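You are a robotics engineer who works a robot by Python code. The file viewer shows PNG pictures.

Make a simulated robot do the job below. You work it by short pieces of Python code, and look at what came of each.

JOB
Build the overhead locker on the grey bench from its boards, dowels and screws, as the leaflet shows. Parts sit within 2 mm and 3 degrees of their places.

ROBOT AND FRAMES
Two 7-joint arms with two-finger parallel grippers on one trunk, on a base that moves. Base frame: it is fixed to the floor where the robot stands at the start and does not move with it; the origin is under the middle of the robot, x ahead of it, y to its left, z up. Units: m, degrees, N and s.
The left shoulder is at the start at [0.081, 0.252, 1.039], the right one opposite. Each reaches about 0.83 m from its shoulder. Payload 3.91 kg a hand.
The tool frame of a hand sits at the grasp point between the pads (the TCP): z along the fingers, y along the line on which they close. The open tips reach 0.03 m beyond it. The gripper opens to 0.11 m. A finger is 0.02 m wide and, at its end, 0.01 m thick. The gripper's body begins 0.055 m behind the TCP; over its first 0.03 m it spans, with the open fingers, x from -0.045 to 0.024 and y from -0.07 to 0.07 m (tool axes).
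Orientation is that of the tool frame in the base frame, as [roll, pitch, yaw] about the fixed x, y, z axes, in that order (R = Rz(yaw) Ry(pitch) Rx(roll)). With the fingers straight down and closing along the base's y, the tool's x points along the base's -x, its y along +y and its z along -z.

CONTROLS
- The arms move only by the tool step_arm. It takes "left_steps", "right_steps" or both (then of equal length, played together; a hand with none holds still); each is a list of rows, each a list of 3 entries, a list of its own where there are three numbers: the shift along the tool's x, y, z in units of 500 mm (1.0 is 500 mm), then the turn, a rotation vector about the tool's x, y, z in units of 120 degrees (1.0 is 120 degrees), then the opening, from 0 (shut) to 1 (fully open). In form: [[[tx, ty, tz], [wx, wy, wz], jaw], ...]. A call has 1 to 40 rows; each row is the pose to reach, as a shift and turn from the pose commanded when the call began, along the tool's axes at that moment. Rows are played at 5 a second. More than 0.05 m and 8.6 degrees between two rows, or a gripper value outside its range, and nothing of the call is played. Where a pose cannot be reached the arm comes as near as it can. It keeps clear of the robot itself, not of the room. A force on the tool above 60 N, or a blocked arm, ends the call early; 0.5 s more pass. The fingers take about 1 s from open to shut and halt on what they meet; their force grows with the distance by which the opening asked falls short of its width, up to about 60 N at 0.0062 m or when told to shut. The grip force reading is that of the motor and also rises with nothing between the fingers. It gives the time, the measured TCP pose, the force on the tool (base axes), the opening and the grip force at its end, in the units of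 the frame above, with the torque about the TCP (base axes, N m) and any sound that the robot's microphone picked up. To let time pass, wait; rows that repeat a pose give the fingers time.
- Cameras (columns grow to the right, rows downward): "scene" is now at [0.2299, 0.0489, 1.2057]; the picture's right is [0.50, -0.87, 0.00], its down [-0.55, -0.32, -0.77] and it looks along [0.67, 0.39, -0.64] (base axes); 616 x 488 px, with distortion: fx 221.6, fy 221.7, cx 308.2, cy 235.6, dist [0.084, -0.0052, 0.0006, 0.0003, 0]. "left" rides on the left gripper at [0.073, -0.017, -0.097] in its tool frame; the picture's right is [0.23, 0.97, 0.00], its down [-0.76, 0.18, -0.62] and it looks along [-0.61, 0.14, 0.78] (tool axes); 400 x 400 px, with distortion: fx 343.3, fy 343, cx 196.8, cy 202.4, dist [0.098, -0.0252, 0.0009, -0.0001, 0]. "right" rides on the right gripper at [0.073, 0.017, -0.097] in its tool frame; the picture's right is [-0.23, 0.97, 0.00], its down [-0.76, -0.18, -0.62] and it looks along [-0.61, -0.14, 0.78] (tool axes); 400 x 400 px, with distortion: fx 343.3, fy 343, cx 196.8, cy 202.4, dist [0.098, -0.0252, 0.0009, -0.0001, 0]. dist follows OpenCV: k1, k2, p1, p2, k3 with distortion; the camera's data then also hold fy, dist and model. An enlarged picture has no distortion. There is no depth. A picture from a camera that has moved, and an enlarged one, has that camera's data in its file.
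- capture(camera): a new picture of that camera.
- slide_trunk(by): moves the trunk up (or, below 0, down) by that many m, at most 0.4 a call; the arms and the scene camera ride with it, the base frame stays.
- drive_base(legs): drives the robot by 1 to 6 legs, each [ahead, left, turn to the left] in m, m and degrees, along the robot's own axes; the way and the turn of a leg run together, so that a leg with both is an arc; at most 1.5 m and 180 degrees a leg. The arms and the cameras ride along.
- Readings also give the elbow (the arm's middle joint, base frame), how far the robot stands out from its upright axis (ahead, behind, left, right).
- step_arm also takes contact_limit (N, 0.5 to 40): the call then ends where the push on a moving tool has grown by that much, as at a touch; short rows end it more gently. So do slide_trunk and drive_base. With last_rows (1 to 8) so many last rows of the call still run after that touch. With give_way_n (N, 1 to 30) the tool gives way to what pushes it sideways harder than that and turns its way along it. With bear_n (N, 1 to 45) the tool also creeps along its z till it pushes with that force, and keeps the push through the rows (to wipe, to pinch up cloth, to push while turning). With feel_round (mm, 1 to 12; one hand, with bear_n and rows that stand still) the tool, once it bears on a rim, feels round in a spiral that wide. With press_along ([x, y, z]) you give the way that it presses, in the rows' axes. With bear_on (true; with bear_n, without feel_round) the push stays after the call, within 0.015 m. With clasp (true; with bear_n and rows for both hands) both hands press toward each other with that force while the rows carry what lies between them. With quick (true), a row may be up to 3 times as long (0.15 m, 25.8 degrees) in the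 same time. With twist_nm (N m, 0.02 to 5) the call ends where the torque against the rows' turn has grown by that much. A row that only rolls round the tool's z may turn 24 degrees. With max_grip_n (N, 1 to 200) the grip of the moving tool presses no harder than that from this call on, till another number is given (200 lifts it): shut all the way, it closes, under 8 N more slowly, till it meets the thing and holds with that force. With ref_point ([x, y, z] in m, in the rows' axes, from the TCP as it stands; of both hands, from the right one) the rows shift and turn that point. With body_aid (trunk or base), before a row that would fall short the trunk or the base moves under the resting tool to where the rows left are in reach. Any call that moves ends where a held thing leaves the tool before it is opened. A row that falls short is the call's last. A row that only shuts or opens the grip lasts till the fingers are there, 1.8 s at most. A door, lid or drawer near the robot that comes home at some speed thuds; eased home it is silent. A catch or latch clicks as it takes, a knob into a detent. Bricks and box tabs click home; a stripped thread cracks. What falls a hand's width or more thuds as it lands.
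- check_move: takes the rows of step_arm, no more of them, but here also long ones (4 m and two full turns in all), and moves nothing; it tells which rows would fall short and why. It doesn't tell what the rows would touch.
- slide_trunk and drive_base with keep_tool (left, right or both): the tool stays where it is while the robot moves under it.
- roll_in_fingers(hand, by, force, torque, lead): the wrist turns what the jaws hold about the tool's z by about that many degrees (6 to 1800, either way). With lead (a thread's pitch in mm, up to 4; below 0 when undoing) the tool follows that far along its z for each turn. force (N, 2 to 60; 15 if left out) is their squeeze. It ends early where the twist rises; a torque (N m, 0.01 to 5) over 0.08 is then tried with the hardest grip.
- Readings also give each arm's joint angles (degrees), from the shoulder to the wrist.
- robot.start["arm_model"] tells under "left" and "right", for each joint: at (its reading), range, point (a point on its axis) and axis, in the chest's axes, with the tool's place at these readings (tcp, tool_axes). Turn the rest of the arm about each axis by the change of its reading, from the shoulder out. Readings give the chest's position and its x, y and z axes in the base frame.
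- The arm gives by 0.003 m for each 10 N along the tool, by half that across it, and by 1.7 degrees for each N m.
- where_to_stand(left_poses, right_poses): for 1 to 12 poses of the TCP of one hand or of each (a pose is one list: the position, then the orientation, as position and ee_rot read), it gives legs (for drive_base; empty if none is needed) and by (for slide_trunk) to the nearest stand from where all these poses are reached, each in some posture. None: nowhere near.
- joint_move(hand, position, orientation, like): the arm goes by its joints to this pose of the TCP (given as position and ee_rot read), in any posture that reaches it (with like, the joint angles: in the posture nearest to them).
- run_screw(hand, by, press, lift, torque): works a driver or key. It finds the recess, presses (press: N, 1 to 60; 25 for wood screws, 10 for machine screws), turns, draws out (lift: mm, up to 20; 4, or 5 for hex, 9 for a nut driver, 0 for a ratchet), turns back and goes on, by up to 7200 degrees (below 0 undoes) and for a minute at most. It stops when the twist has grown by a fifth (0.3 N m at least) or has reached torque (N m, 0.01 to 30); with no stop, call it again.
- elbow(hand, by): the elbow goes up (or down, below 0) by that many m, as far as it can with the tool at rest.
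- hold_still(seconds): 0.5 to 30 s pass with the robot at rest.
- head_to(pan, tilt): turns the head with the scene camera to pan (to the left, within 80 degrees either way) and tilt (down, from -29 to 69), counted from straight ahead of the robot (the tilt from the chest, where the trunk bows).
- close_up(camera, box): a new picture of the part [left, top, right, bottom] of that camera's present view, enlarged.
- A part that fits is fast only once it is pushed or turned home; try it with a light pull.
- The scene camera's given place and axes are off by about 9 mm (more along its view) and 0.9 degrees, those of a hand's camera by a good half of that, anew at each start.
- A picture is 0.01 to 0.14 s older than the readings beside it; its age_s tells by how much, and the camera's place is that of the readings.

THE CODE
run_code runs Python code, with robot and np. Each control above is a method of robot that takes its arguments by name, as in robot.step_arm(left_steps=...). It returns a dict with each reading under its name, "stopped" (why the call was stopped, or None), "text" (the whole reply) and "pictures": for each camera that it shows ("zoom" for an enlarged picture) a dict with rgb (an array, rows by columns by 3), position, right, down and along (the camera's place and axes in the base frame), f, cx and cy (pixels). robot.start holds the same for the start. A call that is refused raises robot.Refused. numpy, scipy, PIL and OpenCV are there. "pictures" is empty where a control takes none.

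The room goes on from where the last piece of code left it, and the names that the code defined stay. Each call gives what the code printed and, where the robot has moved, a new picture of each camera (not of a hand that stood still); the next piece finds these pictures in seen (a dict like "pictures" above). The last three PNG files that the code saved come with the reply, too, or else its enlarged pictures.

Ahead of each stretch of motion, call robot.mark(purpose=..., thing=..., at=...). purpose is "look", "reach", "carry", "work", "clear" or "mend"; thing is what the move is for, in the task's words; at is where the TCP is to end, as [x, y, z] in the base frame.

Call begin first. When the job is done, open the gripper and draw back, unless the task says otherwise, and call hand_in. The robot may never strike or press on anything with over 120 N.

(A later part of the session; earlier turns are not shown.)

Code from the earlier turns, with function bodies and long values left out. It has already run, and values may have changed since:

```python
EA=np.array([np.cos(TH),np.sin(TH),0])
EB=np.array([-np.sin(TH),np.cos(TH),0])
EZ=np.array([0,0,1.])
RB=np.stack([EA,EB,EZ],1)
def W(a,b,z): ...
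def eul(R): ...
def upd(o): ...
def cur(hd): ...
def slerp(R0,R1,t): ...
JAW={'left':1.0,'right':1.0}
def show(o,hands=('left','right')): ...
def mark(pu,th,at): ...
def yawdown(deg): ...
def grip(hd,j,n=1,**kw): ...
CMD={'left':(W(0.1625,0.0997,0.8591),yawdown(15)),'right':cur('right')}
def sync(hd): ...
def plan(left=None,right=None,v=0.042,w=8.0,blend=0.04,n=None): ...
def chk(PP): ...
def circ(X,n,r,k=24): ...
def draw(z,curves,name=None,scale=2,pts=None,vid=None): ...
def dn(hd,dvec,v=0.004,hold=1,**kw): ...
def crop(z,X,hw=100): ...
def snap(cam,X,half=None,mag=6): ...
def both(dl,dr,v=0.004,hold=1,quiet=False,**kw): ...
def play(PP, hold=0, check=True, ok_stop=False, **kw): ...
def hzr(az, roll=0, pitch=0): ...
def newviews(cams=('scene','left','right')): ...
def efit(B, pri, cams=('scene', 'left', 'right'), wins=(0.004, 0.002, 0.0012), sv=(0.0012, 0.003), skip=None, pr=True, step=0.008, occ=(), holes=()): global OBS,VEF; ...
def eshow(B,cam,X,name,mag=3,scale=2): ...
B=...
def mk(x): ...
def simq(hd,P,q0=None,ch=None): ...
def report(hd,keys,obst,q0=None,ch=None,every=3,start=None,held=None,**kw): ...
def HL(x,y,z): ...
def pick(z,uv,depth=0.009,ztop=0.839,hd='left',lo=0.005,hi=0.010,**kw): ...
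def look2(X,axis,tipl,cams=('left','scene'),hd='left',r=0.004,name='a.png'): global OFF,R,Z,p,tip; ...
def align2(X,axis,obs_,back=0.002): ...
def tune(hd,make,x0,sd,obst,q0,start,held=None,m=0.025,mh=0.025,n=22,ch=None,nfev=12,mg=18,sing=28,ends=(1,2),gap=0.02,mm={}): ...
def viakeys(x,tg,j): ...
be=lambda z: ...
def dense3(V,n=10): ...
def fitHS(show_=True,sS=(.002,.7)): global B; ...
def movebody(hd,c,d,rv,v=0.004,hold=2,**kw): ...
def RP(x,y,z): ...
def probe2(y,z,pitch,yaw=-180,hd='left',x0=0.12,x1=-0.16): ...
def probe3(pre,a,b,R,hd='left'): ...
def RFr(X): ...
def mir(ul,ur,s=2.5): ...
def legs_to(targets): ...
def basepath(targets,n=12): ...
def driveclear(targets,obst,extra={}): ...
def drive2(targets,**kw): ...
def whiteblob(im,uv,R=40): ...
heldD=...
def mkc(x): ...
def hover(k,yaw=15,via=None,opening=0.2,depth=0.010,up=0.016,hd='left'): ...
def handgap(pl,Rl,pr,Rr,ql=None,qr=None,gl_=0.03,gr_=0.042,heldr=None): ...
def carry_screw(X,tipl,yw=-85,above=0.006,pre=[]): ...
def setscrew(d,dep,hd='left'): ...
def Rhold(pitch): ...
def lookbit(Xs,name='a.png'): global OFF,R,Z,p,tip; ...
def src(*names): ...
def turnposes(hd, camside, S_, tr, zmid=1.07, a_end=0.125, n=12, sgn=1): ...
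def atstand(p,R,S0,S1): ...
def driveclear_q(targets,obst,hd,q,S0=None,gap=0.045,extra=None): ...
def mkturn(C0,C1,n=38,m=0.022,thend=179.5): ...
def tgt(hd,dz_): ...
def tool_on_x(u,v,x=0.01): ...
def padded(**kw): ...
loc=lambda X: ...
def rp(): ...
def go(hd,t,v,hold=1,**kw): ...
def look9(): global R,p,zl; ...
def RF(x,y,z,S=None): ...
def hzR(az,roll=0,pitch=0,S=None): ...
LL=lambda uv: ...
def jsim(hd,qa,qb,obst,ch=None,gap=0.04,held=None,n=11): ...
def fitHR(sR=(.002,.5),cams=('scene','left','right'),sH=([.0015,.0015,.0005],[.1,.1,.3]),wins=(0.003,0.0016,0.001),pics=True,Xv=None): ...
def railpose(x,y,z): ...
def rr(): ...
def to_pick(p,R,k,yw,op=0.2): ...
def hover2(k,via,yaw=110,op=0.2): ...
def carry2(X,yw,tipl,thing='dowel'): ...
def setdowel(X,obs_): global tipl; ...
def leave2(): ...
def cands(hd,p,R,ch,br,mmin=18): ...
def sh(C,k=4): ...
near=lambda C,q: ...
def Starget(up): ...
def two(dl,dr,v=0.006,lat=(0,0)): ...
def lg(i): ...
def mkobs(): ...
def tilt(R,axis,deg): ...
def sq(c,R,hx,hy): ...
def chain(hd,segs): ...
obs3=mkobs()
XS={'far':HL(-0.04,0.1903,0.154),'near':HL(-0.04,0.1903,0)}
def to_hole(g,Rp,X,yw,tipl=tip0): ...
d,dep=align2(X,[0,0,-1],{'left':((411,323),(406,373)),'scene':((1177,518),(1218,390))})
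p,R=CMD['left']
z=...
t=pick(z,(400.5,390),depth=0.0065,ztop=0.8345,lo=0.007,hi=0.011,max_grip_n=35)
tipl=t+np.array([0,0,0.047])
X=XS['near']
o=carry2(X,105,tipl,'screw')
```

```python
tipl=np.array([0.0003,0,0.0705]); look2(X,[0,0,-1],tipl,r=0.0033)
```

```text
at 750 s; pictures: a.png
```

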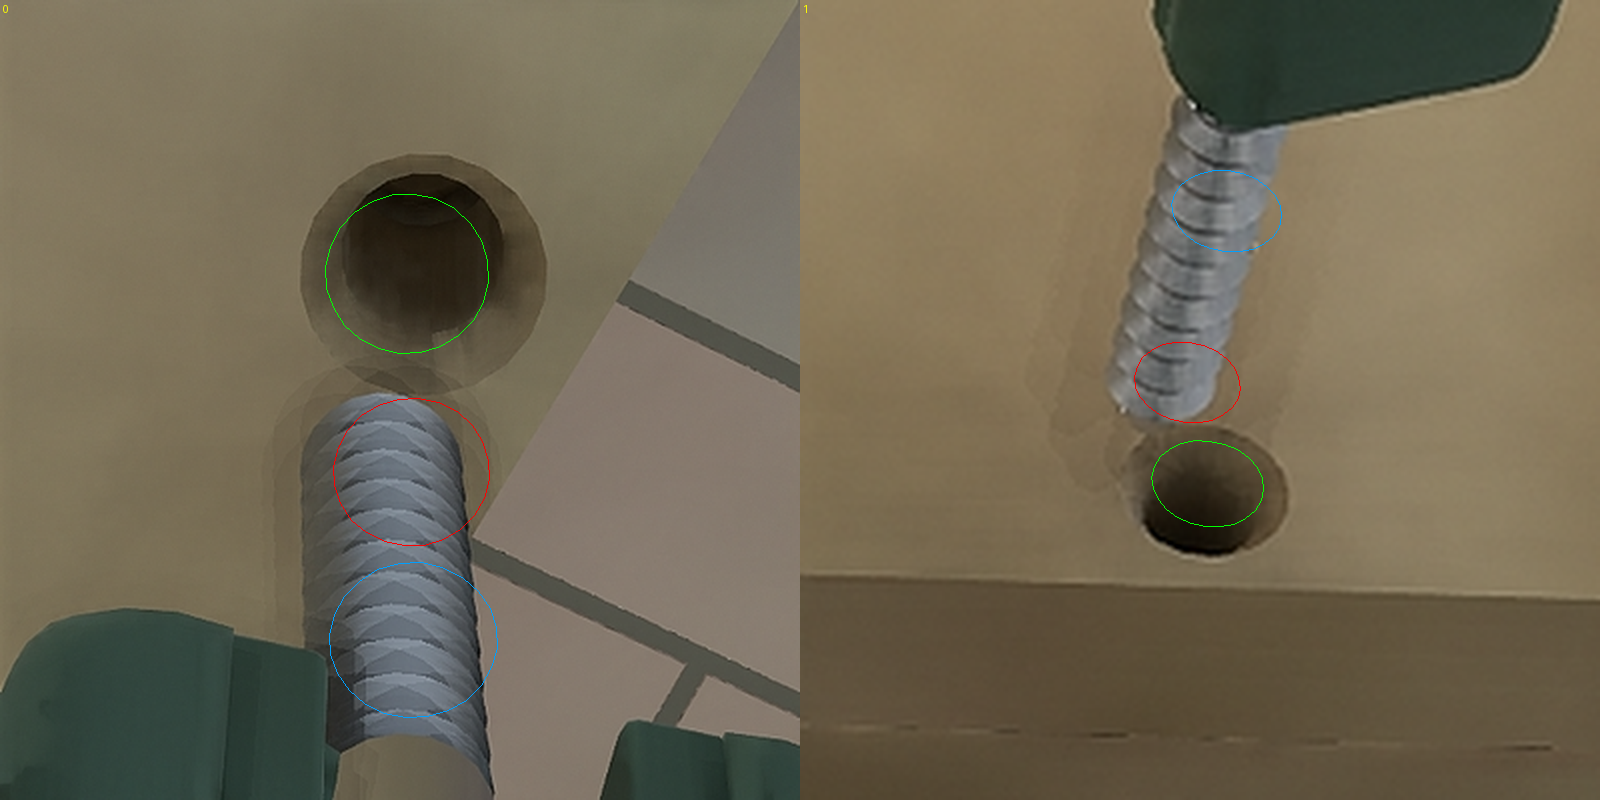

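```python
d,dep=align2(X,[0,0,-1],{'left':((424,274),(382,471)),'scene':((1205,490),(1162,386))})
o=setscrew(d,dep); show(o,('left',))
```

```text
left [ 0.11 -4.2   0.  ]
  scene [ 1.7  -4.73  0.  ]
lateral [ 0.22 -4.35  0.  ] to mouth 10.4
t 751.4 stopped: None
left B [ 0.0496 -0.4797  1.2301] rpyB [179.8  -0.1 -75.3] F [0.2 0.1 3.1] T [ 0.01  0.05 -0.01] gap 0.009 gf 32.2 q [124.4, 4.9, -87.3, 97.4, -63.7, 91.1, 18.4] elb [ 0.043 -0.173  1.404]
left joints allow a turn about the tool's z of: [190.0, -160.0]|stops so far: 1, the hardest at 118 N
 err mm [0.6 3.1 1.3] deg [-0.15  0.17 -0.3 ]
at mouth [1.3 2.4 1.9]
t 752.6 stopped: stopped in row 3 (left hand): the force on the tool changed by as much as was asked; the commanded pose now lies on the row's line, as far along as the tool got
left B [ 0.0497 -0.4799  1.23  ] rpyB [179.9  -0.1 -75.3] F [0.1 0.4 0.3] T [ 0.01 -0.05 -0.02] gap 0.009 gf 32.3 q [124.4, 4.9, -87.3, 97.4, -63.7, 91.2, 18.4] elb [ 0.043 -0.173  1.404]
left joints allow a turn about the tool's z of: [190.0, -170.0]|stops so far: 1, the hardest at 118 N|stopped in row 3 (left hand): the force on the tool changed by as much as was asked; the commanded pose now lies on the row's line, as far along as the tool got
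 err mm [ 1.4  4.4 25.2] deg [-0.12  0.07 -0.3 ]
in [1.3 2.2 1.8]
t 752.6 stopped: stopped in row 3 (left hand): the force on the tool changed by as much as was asked; the commanded pose now lies on the row's line, as far along as the tool got
left B [ 0.0497 -0.4799  1.23  ] rpyB [179.9  -0.1 -75.3] F [0.1 0.4 0.3] T [ 0.01 -0.05 -0.02] gap 0.009 gf 32.3 q [124.4, 4.9, -87.3, 97.4, -63.7, 91.2, 18.4] elb [ 0.043 -0.173  1.404]
left joints allow a turn about the tool's z of: [190.0, -170.0]|stops so far: 1, the hardest at 118 N|stopped in row 3 (left hand): the force on the tool changed by as much as was asked; the commanded pose now lies on the row's line, as far along as the tool got
at 753 s; pictures: scene, left
```

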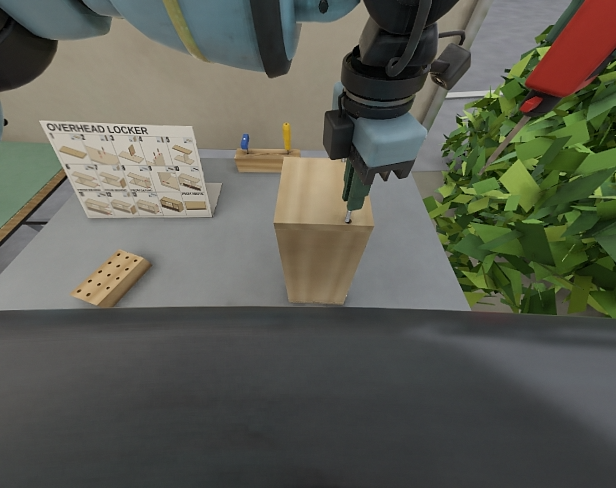

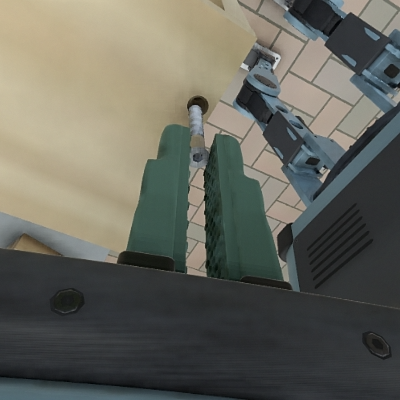

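```python
print((CMD['left'][0]-cur('left')[0])@RB*1e3); look2(X,[0,0,-1],tipl,r=0.0033)
```

```text
[0. 0. 0.]
at 753 s; pictures: a.png
```

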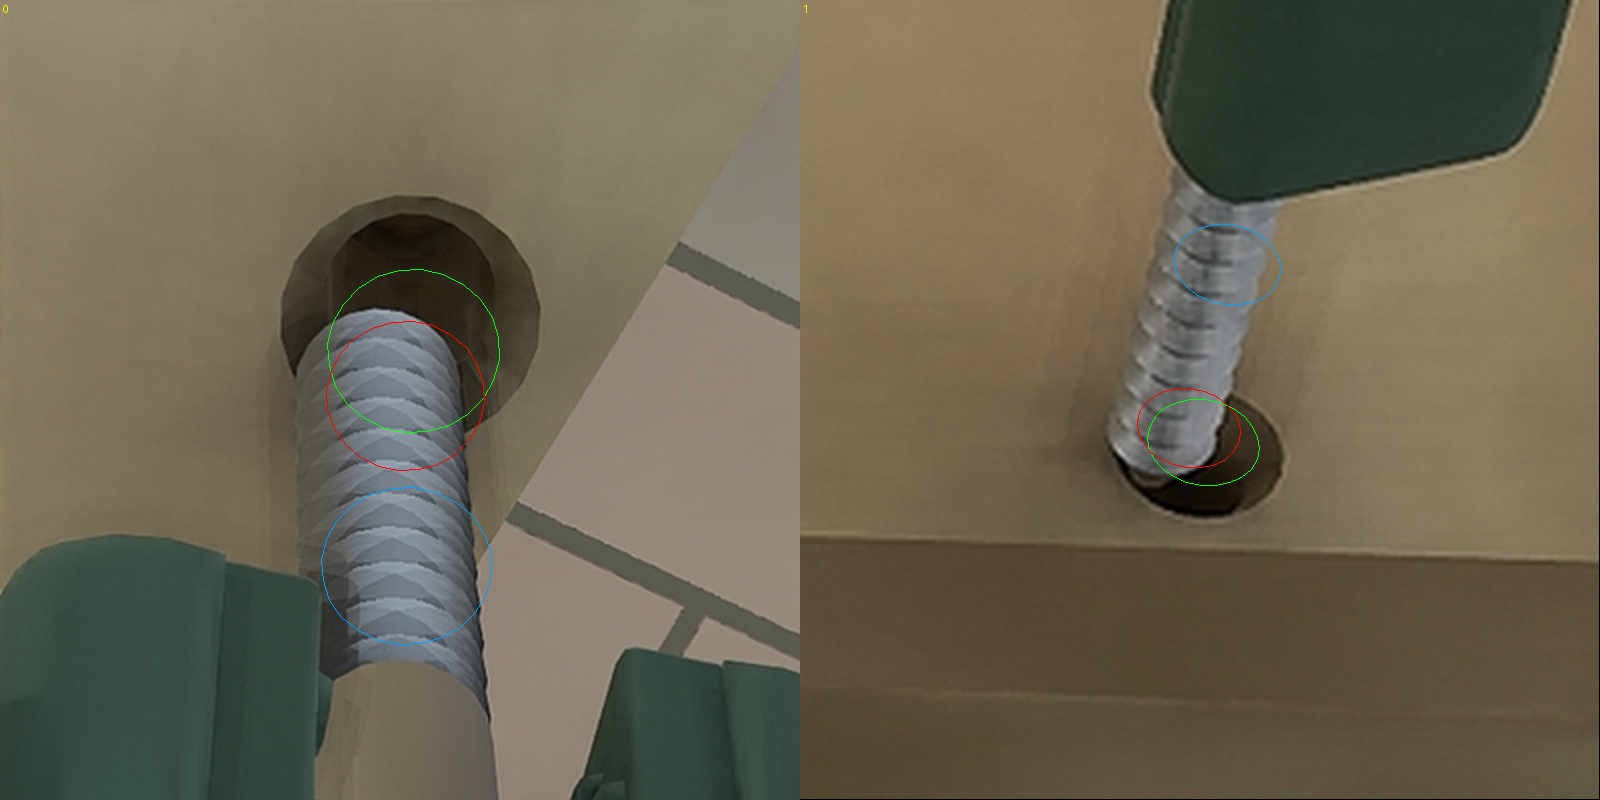

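```python
d,dep=align2(X,[0,0,-1],{'left':((410,320),(378,386)),'scene':((1199,455),(1162,437))})
robot.mark(purpose='mend',thing='screw',at=(cur('left')[0]+d-EZ*0.017).round(3).tolist())
p0=cur('left')[0].copy()
o=dn('left',d+EZ*0.0008,v=0.003); print(((cur('left')[0]-p0)@RB*1e3).round(1)); look2(X,[0,0,-1],tipl,r=0.0033)
```

```text
left [-0.2 -2.5  0. ]
  scene [-0.02 -2.65  0.  ]
lateral [-0.15 -2.61  0.  ] to mouth -0.2
t 753.0 stopped: None
left B [ 0.0487 -0.4827  1.2301] rpyB [179.8   0.  -75.3] F [-0.2 -0.4  0. ] T [-0.01  0.01  0.  ] gap 0.009 gf 32.4 q [124.4, 4.5, -87.3, 97.0, -63.7, 91.2, 18.4] elb [ 0.044 -0.174  1.4  ]
left joints allow a turn about the tool's z of: [190.0, -160.0]|stops so far: 1, the hardest at 118 N
 err mm [-0.8 -0.2 -0.7] deg [ 0.07  0.12 -0.  ]
[-1.  -2.8  0.1]
at 753 s; pictures: scene, a.png
```

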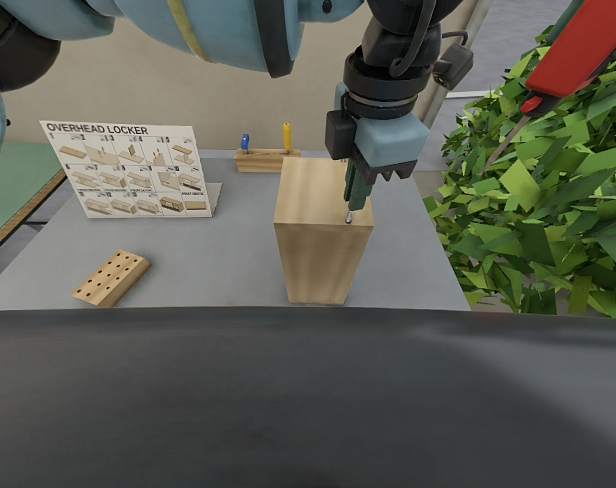

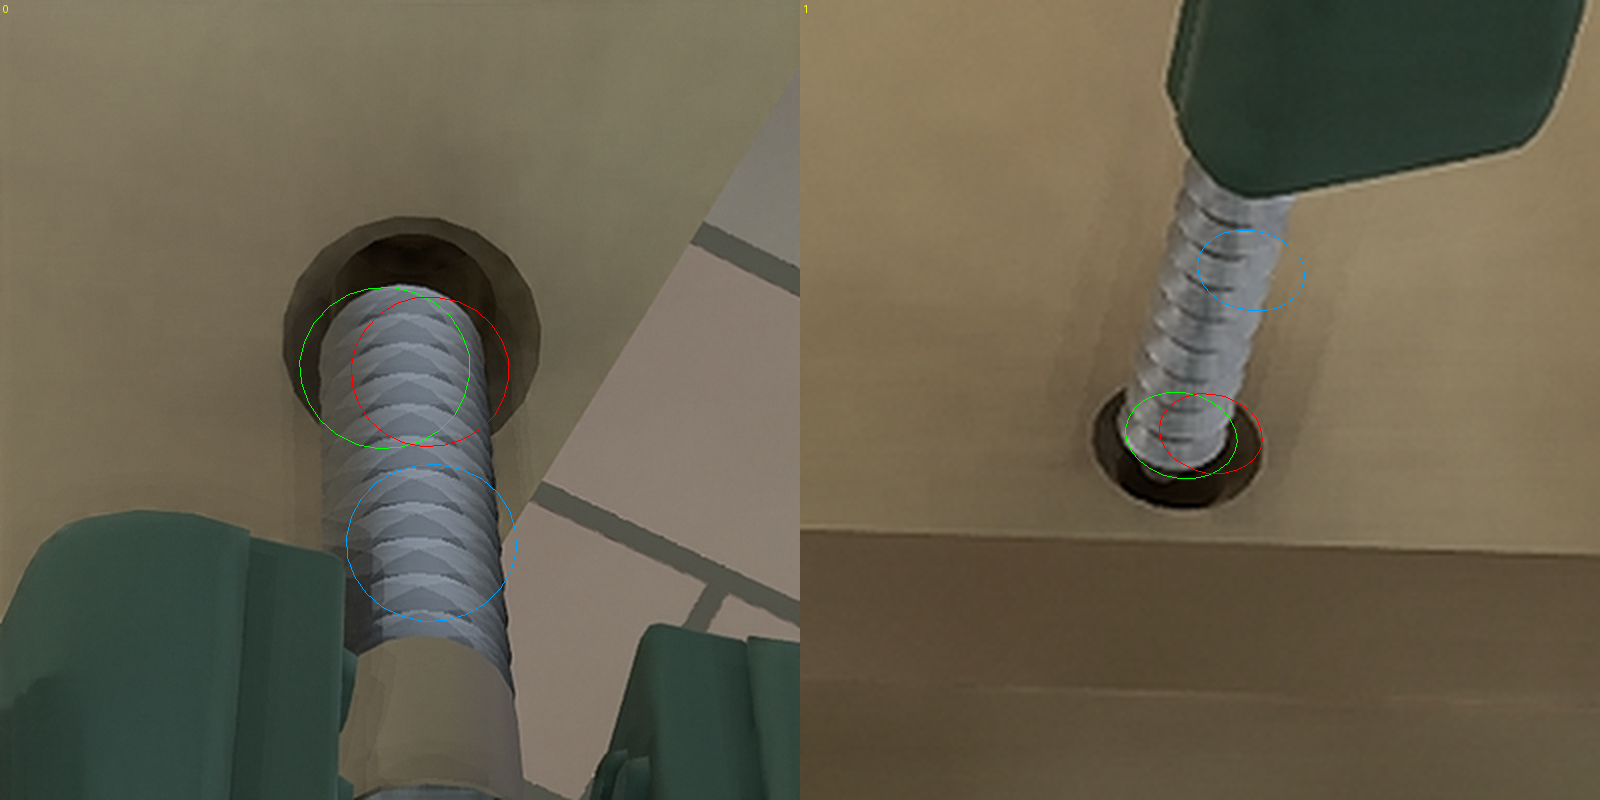

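```python
p1=cur('left')[0].copy(); mark('work','screw',p1-EZ*0.017)
o=play(plan(left=[(CMD['left'][0]-EZ*0.024-EB*0.0004,None)],v=0.004),hold=0,check=False,ok_stop=True,contact_limit=4); JAW['left']=0
print('in',((cur('left')[0]-p1)@RB*1e3).round(1))
```

```text
t 755.1 stopped: stopped in row 8 (left hand): the force on the tool changed by as much as was asked; the commanded pose now lies on the row's line, as far along as the tool got
left B [ 0.0481 -0.482   1.2152] rpyB [179.8  -0.1 -75.3] F [0.2 0.2 0.5] T [-0.02  0.03  0.  ] gap 0.009 gf 32.3 q [123.1, 4.5, -88.4, 98.3, -65.2, 89.7, 19.1] elb [ 0.045 -0.173  1.394]
left joints allow a turn about the tool's z of: [190.0, -170.0]|stops so far: 1, the hardest at 118 N|stopped in row 8 (left hand): the force on the tool changed by as much as was asked; the commanded pose now lies on the row's line, as far along as the tool got
 err mm [-1.4  0.9  8.4] deg [-0.03  0.1  -0.  ]
in [ -0.6   0.7 -14.9]
at 755 s; pictures: scene, left
```

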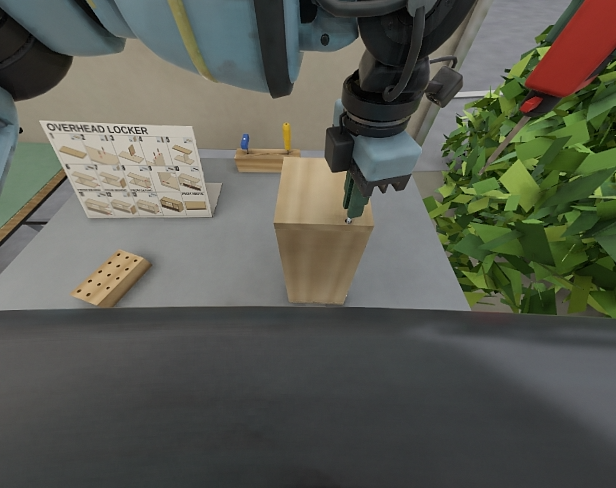

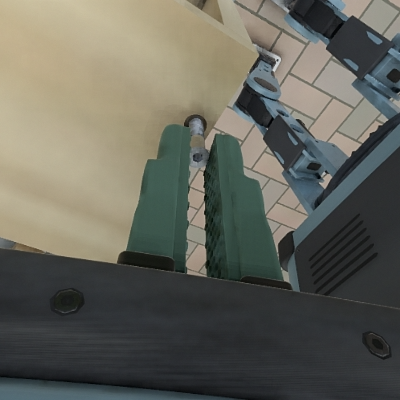

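```python
obS=dict(obs3); 
for k,v in XS.items(): obS['scr_'+k]=(v+EZ*0.016,RB,np.array([0.005,0.005,0.016]))
pL,RL=CMD['left']; azH=eul(RB.T@B['H'][1])[2]-180
for pitch,y in((0,0.10),(15,0.095),(30,0.085)):
    Rg=hzr(azH,0,pitch); gL=HL(0.042,y,0.154)
    kL=[(pL+EZ*0.028,RL,0.2,0.012),(pL+EZ*0.028+EB*0.13+EA*0.03,slerp(RL,Rg,0.12),0.25,0.05),(W(0.17,-0.25,1.16),slerp(RL,Rg,0.55),0.35,0.06),(gL-Rg[:,2]*0.085,Rg,0.4,0.03),(gL,Rg,0.4)]
    print(pitch); Q=report('left',kL,obS,start=(pL,RL,0.2),every=6)
```

```text
0
   0 [124, 5, -88, 98, -64, 91, 19] elb [0.04, -0.17, 1.4] tcp [0.05, -0.48, 1.22] 
   6 [108, 47, -80, 115, -69, 75, -9] elb [-0.02, 0.05, 1.3] tcp [0.12, -0.31, 1.21] 
   12 [69, 52, -66, 98, -40, 51, -71] elb [-0.05, 0.08, 1.15] tcp [0.19, -0.29, 1.11] 
   17 [60, 33, -63, 86, -33, 46, -88] elb [-0.02, -0.01, 1.08] tcp [0.21, -0.4, 1.07] 
rows 18 margin 23.0 maxstep 11.0 maxerr 0.0 {'p0': (0.048, 0), 'p1': (0.032, 15), 'p2': (0.008, 17), 'p4': (0.043, 17), 'p5': (0.032, 0), 'scr_near': (0.003, 0)}
15
   0 [124, 5, -88, 98, -64, 91, 19] elb [0.04, -0.17, 1.4] tcp [0.05, -0.48, 1.22] 
   6 [110, 45, -81, 114, -69, 79, -9] elb [-0.01, 0.05, 1.31] tcp [0.12, -0.31, 1.21] 
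   12 [74, 49, -70, 97, -47, 52, -66] elb [-0.04, 0.06, 1.16] tcp [0.2, -0.31, 1.1] 
   16 [69, 36, -71, 90, -47, 44, -72] elb [-0.0, -0.0, 1.12] tcp [0.21, -0.4, 1.06] 
rows 17 margin 23.0 maxstep 10.0 maxerr 0.0 {'p0': (0.048, 0), 'p1': (0.022, 16), 'p2': (0.008, 16), 'p4': (0.042, 16), 'p5': (0.014, 16), 'scr_near': (0.002, 0)}
30
   0 [124, 5, -88, 98, -64, 91, 19] elb [0.04, -0.17, 1.4] tcp [0.05, -0.48, 1.22] 
   6 [110, 46, -83, 112, -70, 80, -12] elb [-0.01, 0.05, 1.31] tcp [0.13, -0.29, 1.2] 
   12 [79, 39, -76, 94, -59, 49, -57] elb [0.0, 0.02, 1.17] tcp [0.21, -0.38, 1.07] 
   14 [78, 35, -78, 92, -61, 46, -55] elb [0.01, -0.0, 1.16] tcp [0.21, -0.4, 1.05] 
rows 15 margin 23.0 maxstep 11.0 maxerr 0.0 {'p0': (0.048, 0), 'p1': (0.007, 14), 'p2': (0.008, 14), 'p4': (0.039, 14), 'p5': (-0.007, 14), 'scr_near': (0.003, 0)}
at 755 s; pictures: none, as the robot has not moved
```

```python
Rg=hzr(azH,0,4); gL=HL(0.042,0.097,0.154)
kL=[(pL+EZ*0.028,RL,0.2,0.012),(pL+EZ*0.028+EB*0.13+EA*0.03,slerp(RL,Rg,0.12),0.25,0.05),(W(0.17,-0.25,1.16),slerp(RL,Rg,0.55),0.35,0.06),(gL-Rg[:,2]*0.085,Rg,0.36,0.03),(gL,Rg,0.34)]
tipD=np.array([0,0,0.1725]); Hs={k:v+EZ*0.0305 for k,v in XS.items()}
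Rs_=yawdown(-55); tR=Hs['far']+EZ*0.008-Rs_@tipD
kR=[(tR+EZ*0.008-EB*0.04-EA*0.02,Rs_,0,0.02),(tR,Rs_,0)]
old=JAW['left']; JAW['left']=0.2; PL=plan(left=kL,v=0.036)['left']; JAW['left']=old
PR=plan(right=kR,v=0.024)['right']; PR=[CMD['right']+(0,)]*(len(PL)-len(PR))+PR; print(len(PL),len(PR))
QL,_,_=simq('left',PL); QR,ER,_=simq('right',PR)
print([handgap(a[0],a[1],b[0],b[1],ql,qr,0.04,heldr=heldD) for a,b,ql,qr in zip(PL,PR,QL,QR)]); print(QR[-1].round(),ER.max())
report('right',kR,obS,held=heldD,every=0); report('left',kL,obS,start=(pL,RL,0.2),every=0)
print(chk({'left':PL,'right':PR}))
```

```text
19 19
[0.047, 0.043, 0.08, 0.119, 0.148, 0.184, 0.225, 0.262, 0.293, 0.31, 0.32, 0.302, 0.277, 0.251, 0.226, 0.192, 0.154, 0.136, 0.132]
[ 137.    9. -100.   59.  -55.  106.  -74.] 3.3565986996658866e-07
rows 8 margin 5.0 maxstep 8.0 maxerr 0.0 {'held-p2': (0.052, 7), 'held-p5': (0.036, 7), 'held-scr_far': (0.004, 7)}
rows 18 margin 23.0 maxstep 10.0 maxerr 0.0 {'p0': (0.048, 0), 'p1': (0.028, 17), 'p2': (0.005, 17), 'p4': (0.043, 17), 'p5': (0.031, 0), 'scr_near': (0.002, 0)}
every row is in reach
at 755 s; pictures: scene
```

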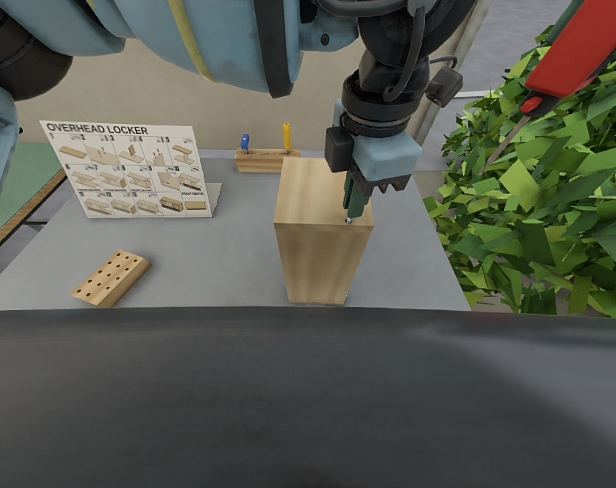

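```python
mark('clear','screw',cur('left')[0]+EZ*0.03)
o=grip('left',0.2); assert not o['stopped']
kL[2]=kL[2][:2]+(0.4,0.06); kL[3]=kL[3][:2]+(0.44,0.03); kL[4]=kL[4][:2]+(0.38,)
PL=plan(left=kL,v=0.034)['left']; PR=plan(right=kR,v=0.024)['right']; PR=[CMD['right']+(0,)]*(len(PL)-len(PR))+PR
robot.mark(purpose='reach',thing='top board (to steady the locker) and far screw',at=gL.round(3).tolist())
o=play({'left':PL,'right':PR},hold=1); print(loc(cur('left')[0]))
lookbit(Hs['far'])
```

```text
t 755.6 stopped: None
left B [ 0.0482 -0.482   1.2152] rpyB [179.8   0.  -75.3] F [1.2 0.4 0.3] T [-0.   -0.04 -0.02] gap 0.0219 gf 0.0 q [123.1, 4.4, -88.4, 98.3, -65.2, 89.7, 19.0] elb [ 0.045 -0.173  1.394]
left joints allow a turn about the tool's z of: [190.0, -170.0]|stops so far: 1, the hardest at 118 N
t 760.2 stopped: None
left B [ 0.2073 -0.4056  1.0649] rpyB [-179.3  -86.   -92.4] F [ 0.6 -0.1  0.2] T [ 0.03  0.02 -0.01] gap 0.0416 gf 0.1 q [60.8, 33.1, -63.3, 87.2, -38.1, 45.5, -83.9] elb [-0.018 -0.012  1.083]
right B [ 0.2021 -0.4889  1.3715] rpyB [179.8  -0.2 125.1] F [-0.2 -0.2 -4.6] T [ 0.01  0.02 -0.01] gap 0.0418 gf 59.5 q [136.9, 9.9, -99.2, 59.9, -55.6, 106.4, -73.2] elb [ 0.002 -0.702  1.459]
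left joints allow a turn about the tool's z of: [100.0, -320.0]|right joints allow a turn about the tool's z of: [230.0, -100.0]|stops so far: 1, the hardest at 118 N
 err mm [ 0.9 -1.1 -1.5] deg [-0.   -0.05  0.06]
 err mm [-1.7 -2.6  0.7] deg [ 0.28 -0.05  0.1 ]
[ 40.92  95.55 154.97]
at 760 s; pictures: scene, right, left, a.png
```

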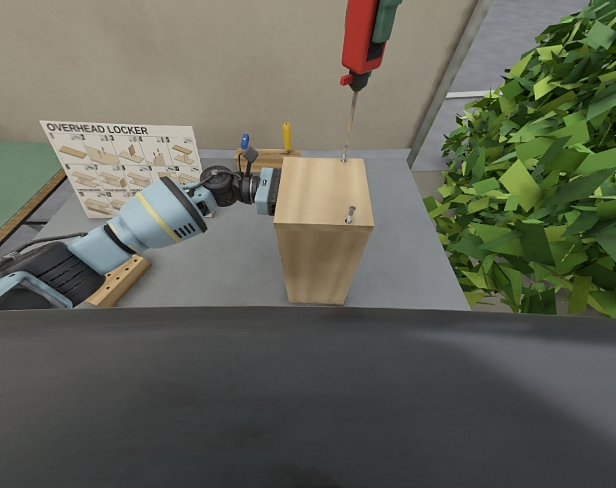

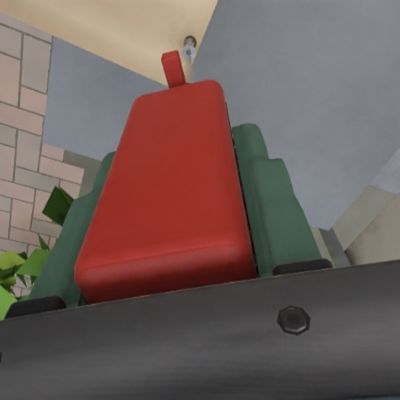

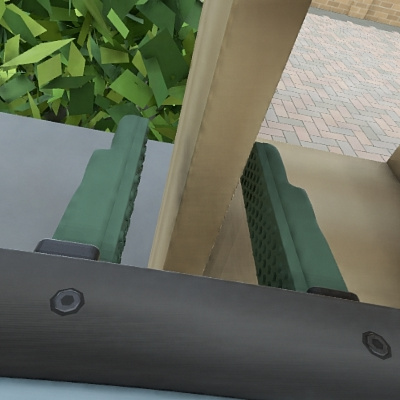

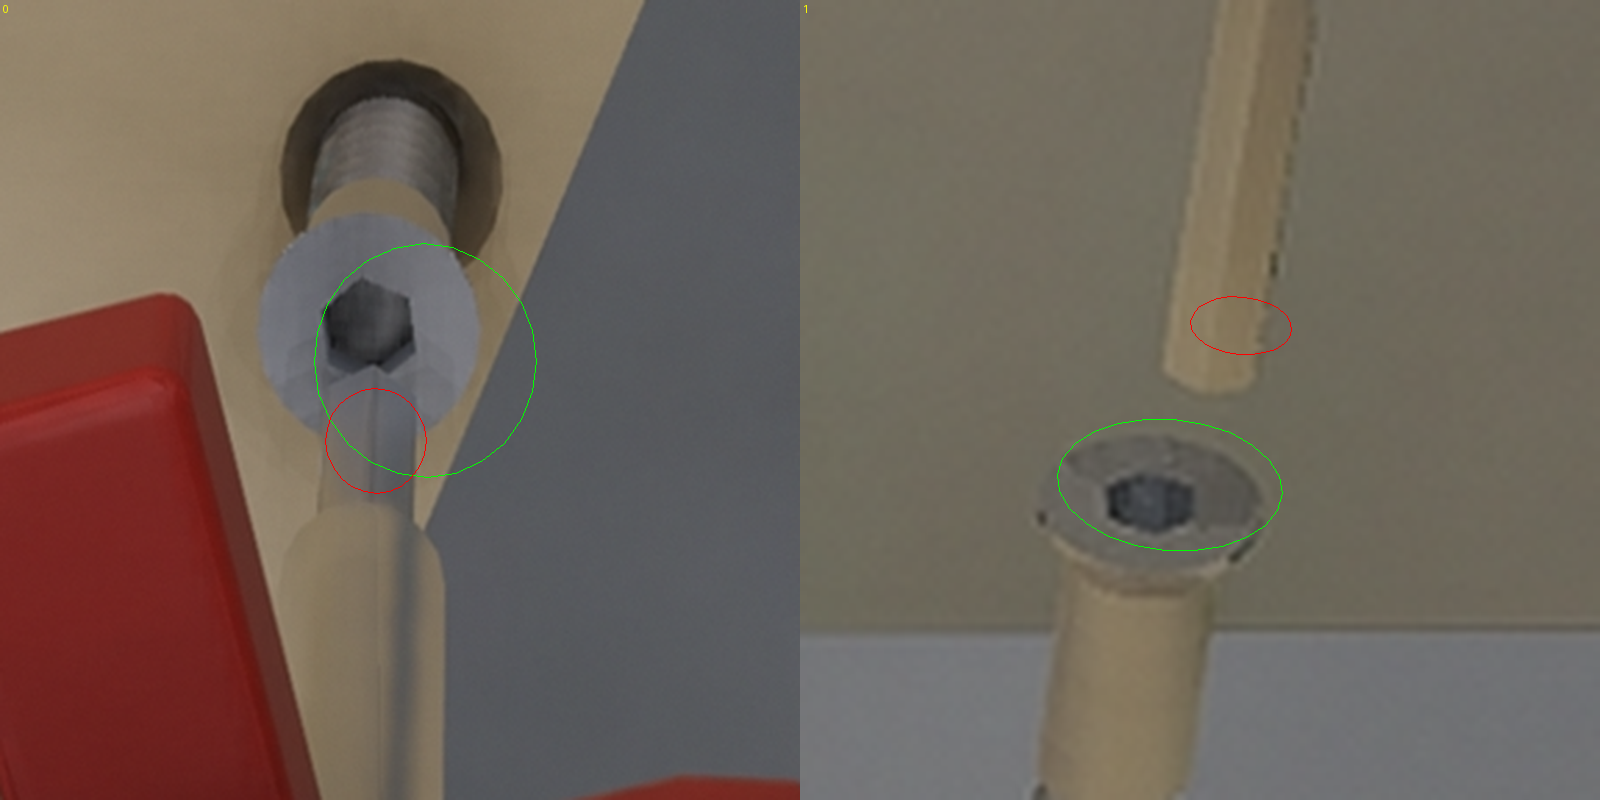

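```python
newviews()
Bx=efit({'H':B['H']},{'H':([.002,.002,.0005],[.1,.1,.4])},wins=(0.003,0.0016,0.001)); B.update(Bx)
print(loc(cur('left')[0]))
pl,Rl=cur('left')
eshow(Bx,'left',None,'b.png',1,2)
d,dep=align2(Hs['far'],[0,0,-1],{'right':((369,325),(372,415)),'scene':((1151,503),(1209,372))},back=0)
```

```text
H moved [-0.7  0.  -0.1] [ 0.01  0.   -0.01] -> [ 0.0505 -0.4418  0.9693] [89.98  0.07 88.23] sd [0.85 0.91 0.45]
n {'scene': 212, 'left': 17, 'right': 25} med res mm 0.079 grow -0.08 {'scene': ([-0.3, -0.2, -0.1], [-0.04, -0.03, -0.0]), 'left': ([-0.1, -0.1, 0.6], [-0.03, 0.09, -0.03]), 'right': ([0.7, 0.2, -0.0], [0.02, -0.08, 0.02])}
[ 40.95  95.64 155.68]
  right [-0.77  1.31  0.  ]
  scene [3.65 0.98 0.  ]
lateral [-0.87  1.76  0.  ] to mouth 8.7
at 760 s; pictures: b.png
```

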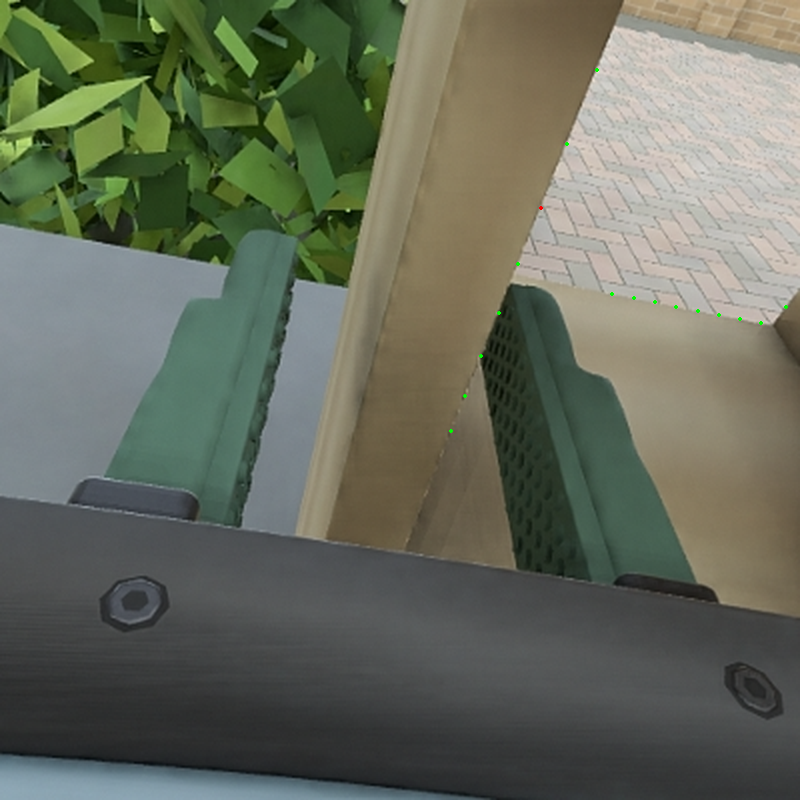

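```python
o=both(-EA*0.0016,d-EZ*0.001); assert not o['stopped']
o=grip('left',0,max_grip_n=200); print(loc(cur('left')[0]))
lookbit(Hs['far'])
```

```text
t 761.8 stopped: None
left B [ 0.2046 -0.4047  1.0657] rpyB [-179.7  -86.2  -92.1] F [-1.4  0.6  0. ] T [-0.19  0.    0.02] gap 0.0155 gf 60.5 q [60.7, 33.3, -63.4, 87.7, -38.2, 45.4, -83.7] elb [-0.016 -0.009  1.088]
left joints allow a turn about the tool's z of: [100.0, -320.0]|stops so far: 1, the hardest at 118 N
[ 41.76  96.44 152.95]
at 762 s; pictures: scene, left, a.png
```

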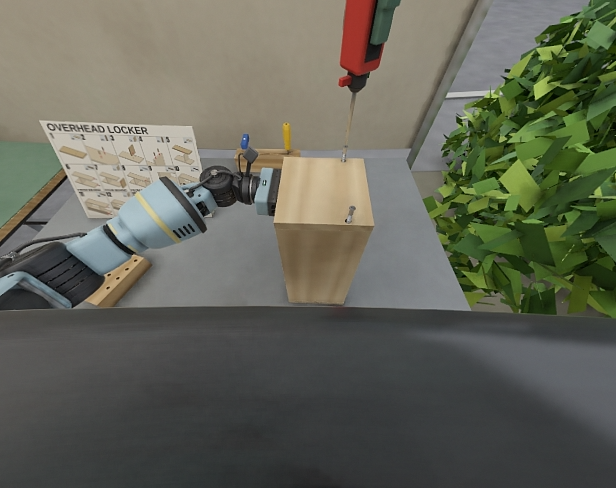

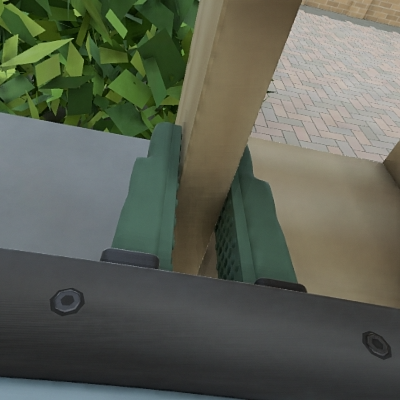

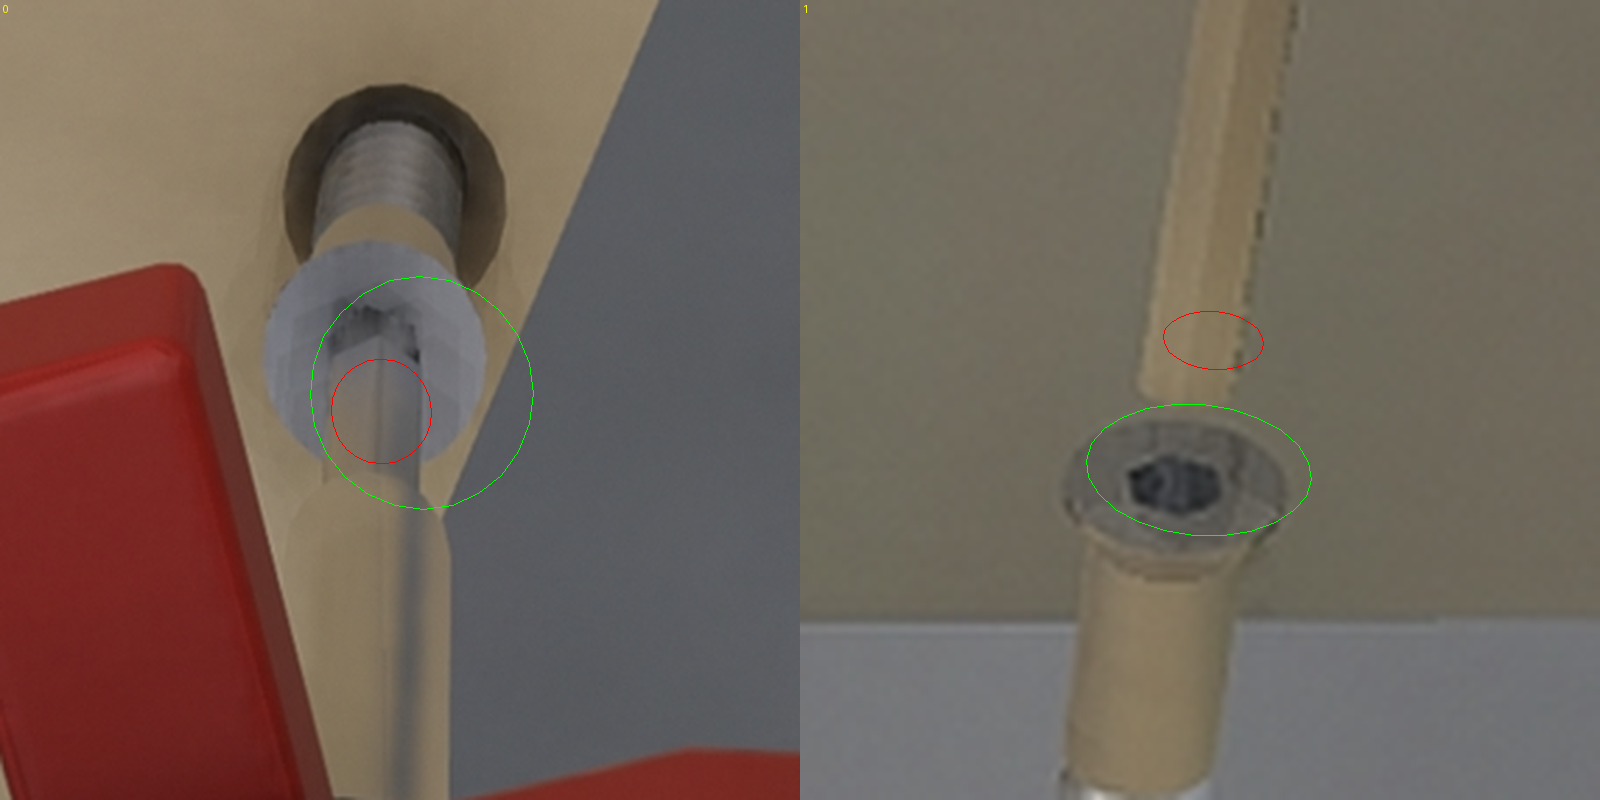

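```python
d,dep=align2(Hs['far'],[0,0,-1],{'right':((375,353),(377,385)),'scene':((1175,485),(1185,386))},back=-0.001)
assert np.linalg.norm(d)<0.0018
z0=cur('right')[0].copy()
robot.mark(purpose='work',thing='far screw of the right side',at=(z0-EZ*0.036).round(3).tolist())
o=upd(robot.run_screw(hand='right',by=7200,press=25,lift=5)); print(o['text'][-1500:]); sync('right'); show(o); print((cur('right')[0]-z0)@RB*1e3)
```

```text
right [-0.01 -0.46  0.  ]
  scene [ 2.79 -0.73  0.  ]
lateral [-0.05 -0.25  0.  ] to mouth 7.6
time: 785.3
left_position: [0.7178, 0.0303, 1.0657]
left_ee_rot: [-179.6, -86.2, -55.5]
left_contact_force: [-0.9, 0.3, 0.0]
left_torque: [-0.11, 0.02, 0.15]
left_finger_gap: 0.0157
left_grip_force: 60.4
left_joint angles: [60.8, 33.4, -63.4, 87.7, -38.2, 45.5, -83.7]
left_elbow: [0.3013, 0.2134, 1.0863]
right_position: [0.7651, -0.0372, 1.3328]
right_ee_rot: [179.8, 0.2, 165.8]
right_contact_force: [2.1, 0.6, -2.1]
right_torque: [0.08, -0.1, 0.01]
right_finger_gap: 0.0418
right_grip_force: 59.8
right_joint angles: [133.4, 12.6, -98.0, 67.5, -58.5, 102.6, -73.2]
right_elbow: [0.7541, -0.3356, 1.4407]
trunk travel left (down, up): [-0.507, 0.007]
robot x, y, heading: [0.3464, -0.2667, 36.8]
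stands out: [0.533, 0.28, 0.492, 0.368]
chest position: [0.34, -0.2724, 1.257]
chest axes: [[0.7949, 0.5876, -0.151], [-0.5944, 0.8042, 0.0], [0.1215, 0.0897, 0.9885]]
head pan, tilt: [0.0, 54.9]
heard: click
stops so far: 1, the hardest at 118 N
turned: 0.0
stopped: the twist has grown
t 785.3 stopped: the twist has grown
left B [ 0.2046 -0.4047  1.0657] rpyB [-179.6  -86.2  -92.2] F [-0.5  0.8  0. ] T [-0.08  0.08  0.15] gap 0.0157 gf 60.4 q [60.8, 33.4, -63.4, 87.7, -38.2, 45.5, -83.7] elb [-0.02  -0.009  1.086]
right B [ 0.2022 -0.4871  1.3328] rpyB [179.8   0.2 129.1] F [ 2.  -0.8 -2.1] T [ 0.   -0.13  0.01] gap 0.0418 gf 59.8 q [133.4, 12.6, -98.0, 67.5, -58.5, 102.6, -73.2] elb [ 0.015 -0.72   1.441]
heard: click|stops so far: 1, the hardest at 118 N|turned: 0.0|stopped: the twist has grown
[  0.5817  -0.5583 -37.6   ]
at 785 s; pictures: scene, right
```

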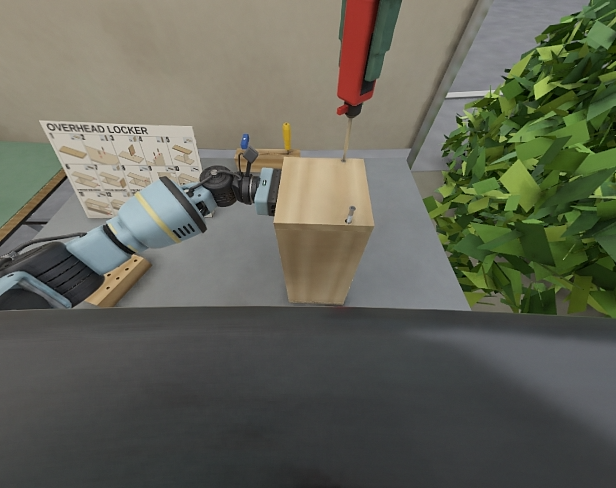

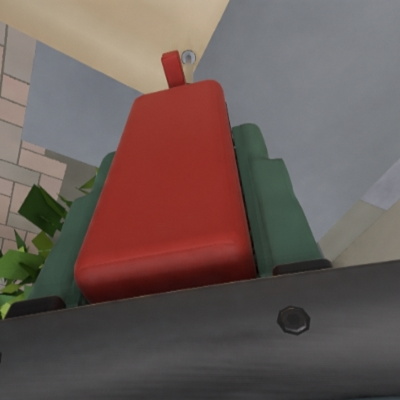

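```python
tipD=np.array([0.0,0,0.1735]); p,R=CMD['right']
tR=Hs['near']+EZ*0.008-Rs_@tipD+RB@np.array([-0.002,0.0005,0])
kR=[(p+EZ*0.045,R,0,0.012),(tR+EZ*0.007+EA*0.025,Rs_,0,0.015),(tR,Rs_,0)]
robot.mark(purpose='reach',thing='near screw of the right side',at=tR.round(3).tolist())
report('right',kR,obS,held=heldD,every=0)
o=play(plan(right=kR,v=0.022),hold=1)
newviews(('scene',)); draw(crop(snap('scene',XS['far']),XS['far'],90),[circ(XS['far'],EZ,0.0056)],'b.png',4)
lookbit(Hs['near'])
```

```text
rows 8 margin 8.0 maxstep 9.0 maxerr 0.0 {'held-p0': (0.053, 7), 'held-p2': (0.021, 0), 'held-p5': (0.005, 0), 'held-scr_far': (-0.004, 1), 'held-scr_near': (0.005, 7)}
t 788.0 stopped: None
right B [ 0.0511 -0.4812  1.3703] rpyB [-179.6   -0.3  125.2] F [-0.3 -0.  -2.9] T [-0.04  0.    0.  ] gap 0.0418 gf 60.4 q [145.0, 21.2, -91.9, 94.7, -45.0, 100.6, -48.4] elb [-0.037 -0.766  1.486]
right joints allow a turn about the tool's z of: [50.0, -130.0]|stops so far: 1, the hardest at 118 N
 err mm [ 3.1 -0.1 -1.4] deg [0.02 0.5  0.2 ]
at 788 s; pictures: scene, right, b.png, a.png
```

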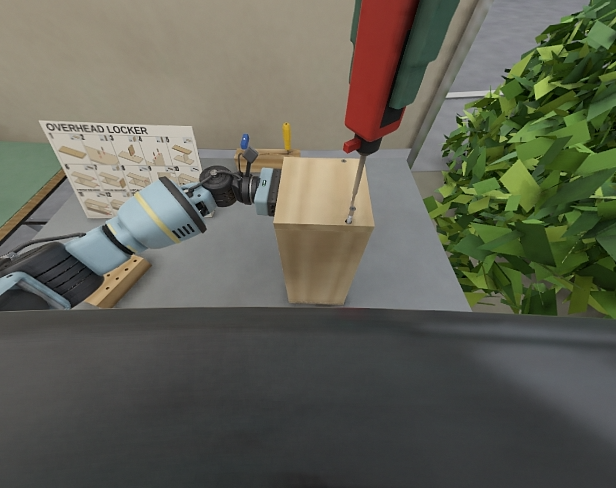

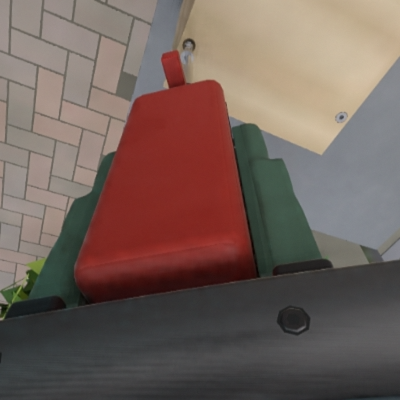

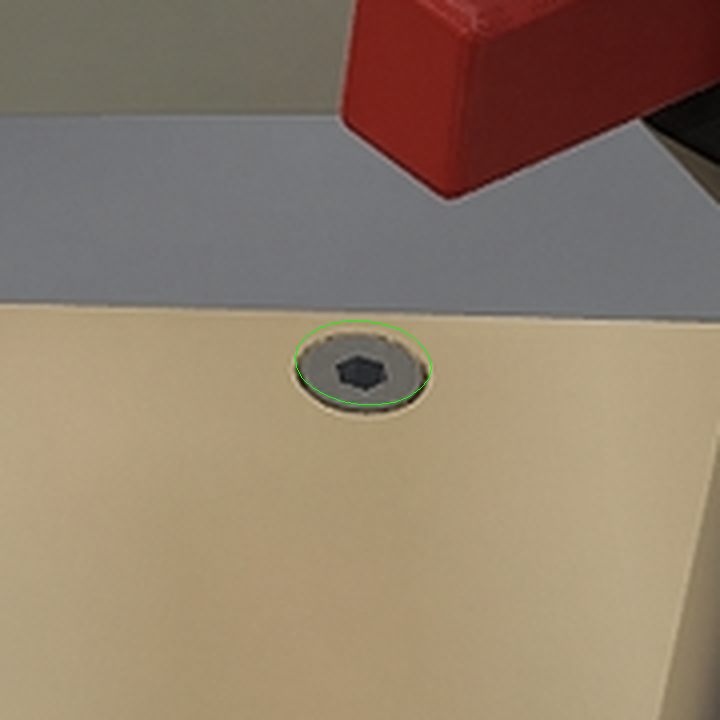

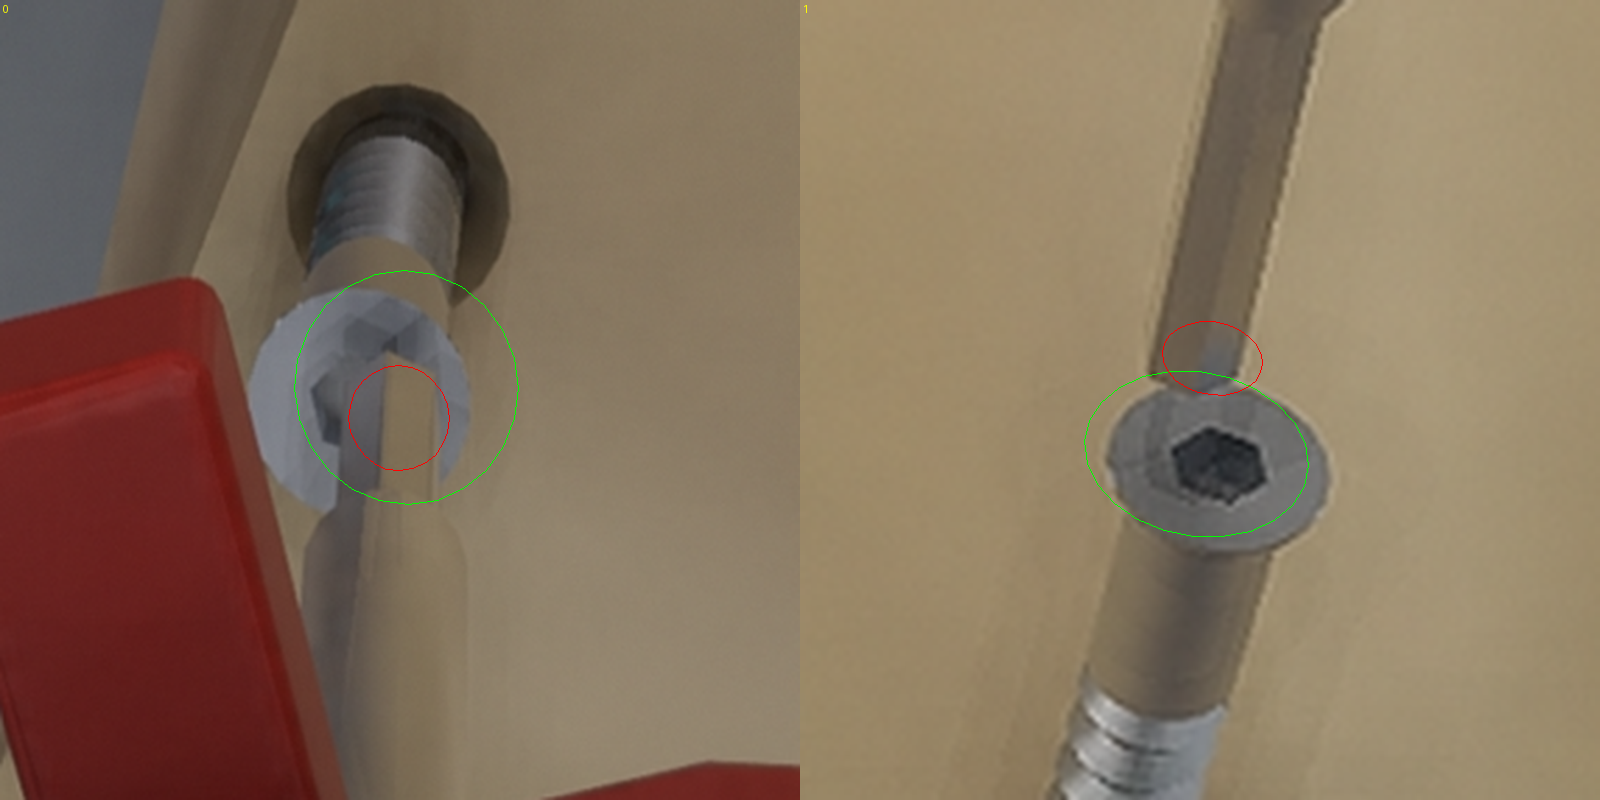

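```python
d,dep=align2(Hs['near'],[0,0,-1],{'right':((360,405),(388,400)),'scene':((1219,465),(1196,358))},back=0)
p0=cur('right')[0].copy(); o=dn('right',d); print((cur('right')[0]-p0)@RB*1e3)
lookbit(Hs['near'])
```

```text
right [-0.59 -2.39  0.  ]
  scene [-0.33 -2.08  0.  ]
lateral [-0.68 -2.02  0.  ] to mouth 6.6
t 788.6 stopped: None
right B [ 0.0501 -0.4833  1.3726] rpyB [-179.5   -0.3  125.2] F [ 0.  -0.3 -3.5] T [0.01 0.02 0.02] gap 0.0418 gf 59.9 q [145.0, 21.4, -91.8, 94.8, -44.8, 100.8, -48.4] elb [-0.036 -0.768  1.483]
right joints allow a turn about the tool's z of: [50.0, -130.0]|stops so far: 1, the hardest at 118 N
 err mm [ 2.9 -0.3  0.9] deg [-0.04  0.58  0.2 ]
[-0.9737 -2.1429  2.3   ]
at 789 s; pictures: scene, a.png
```

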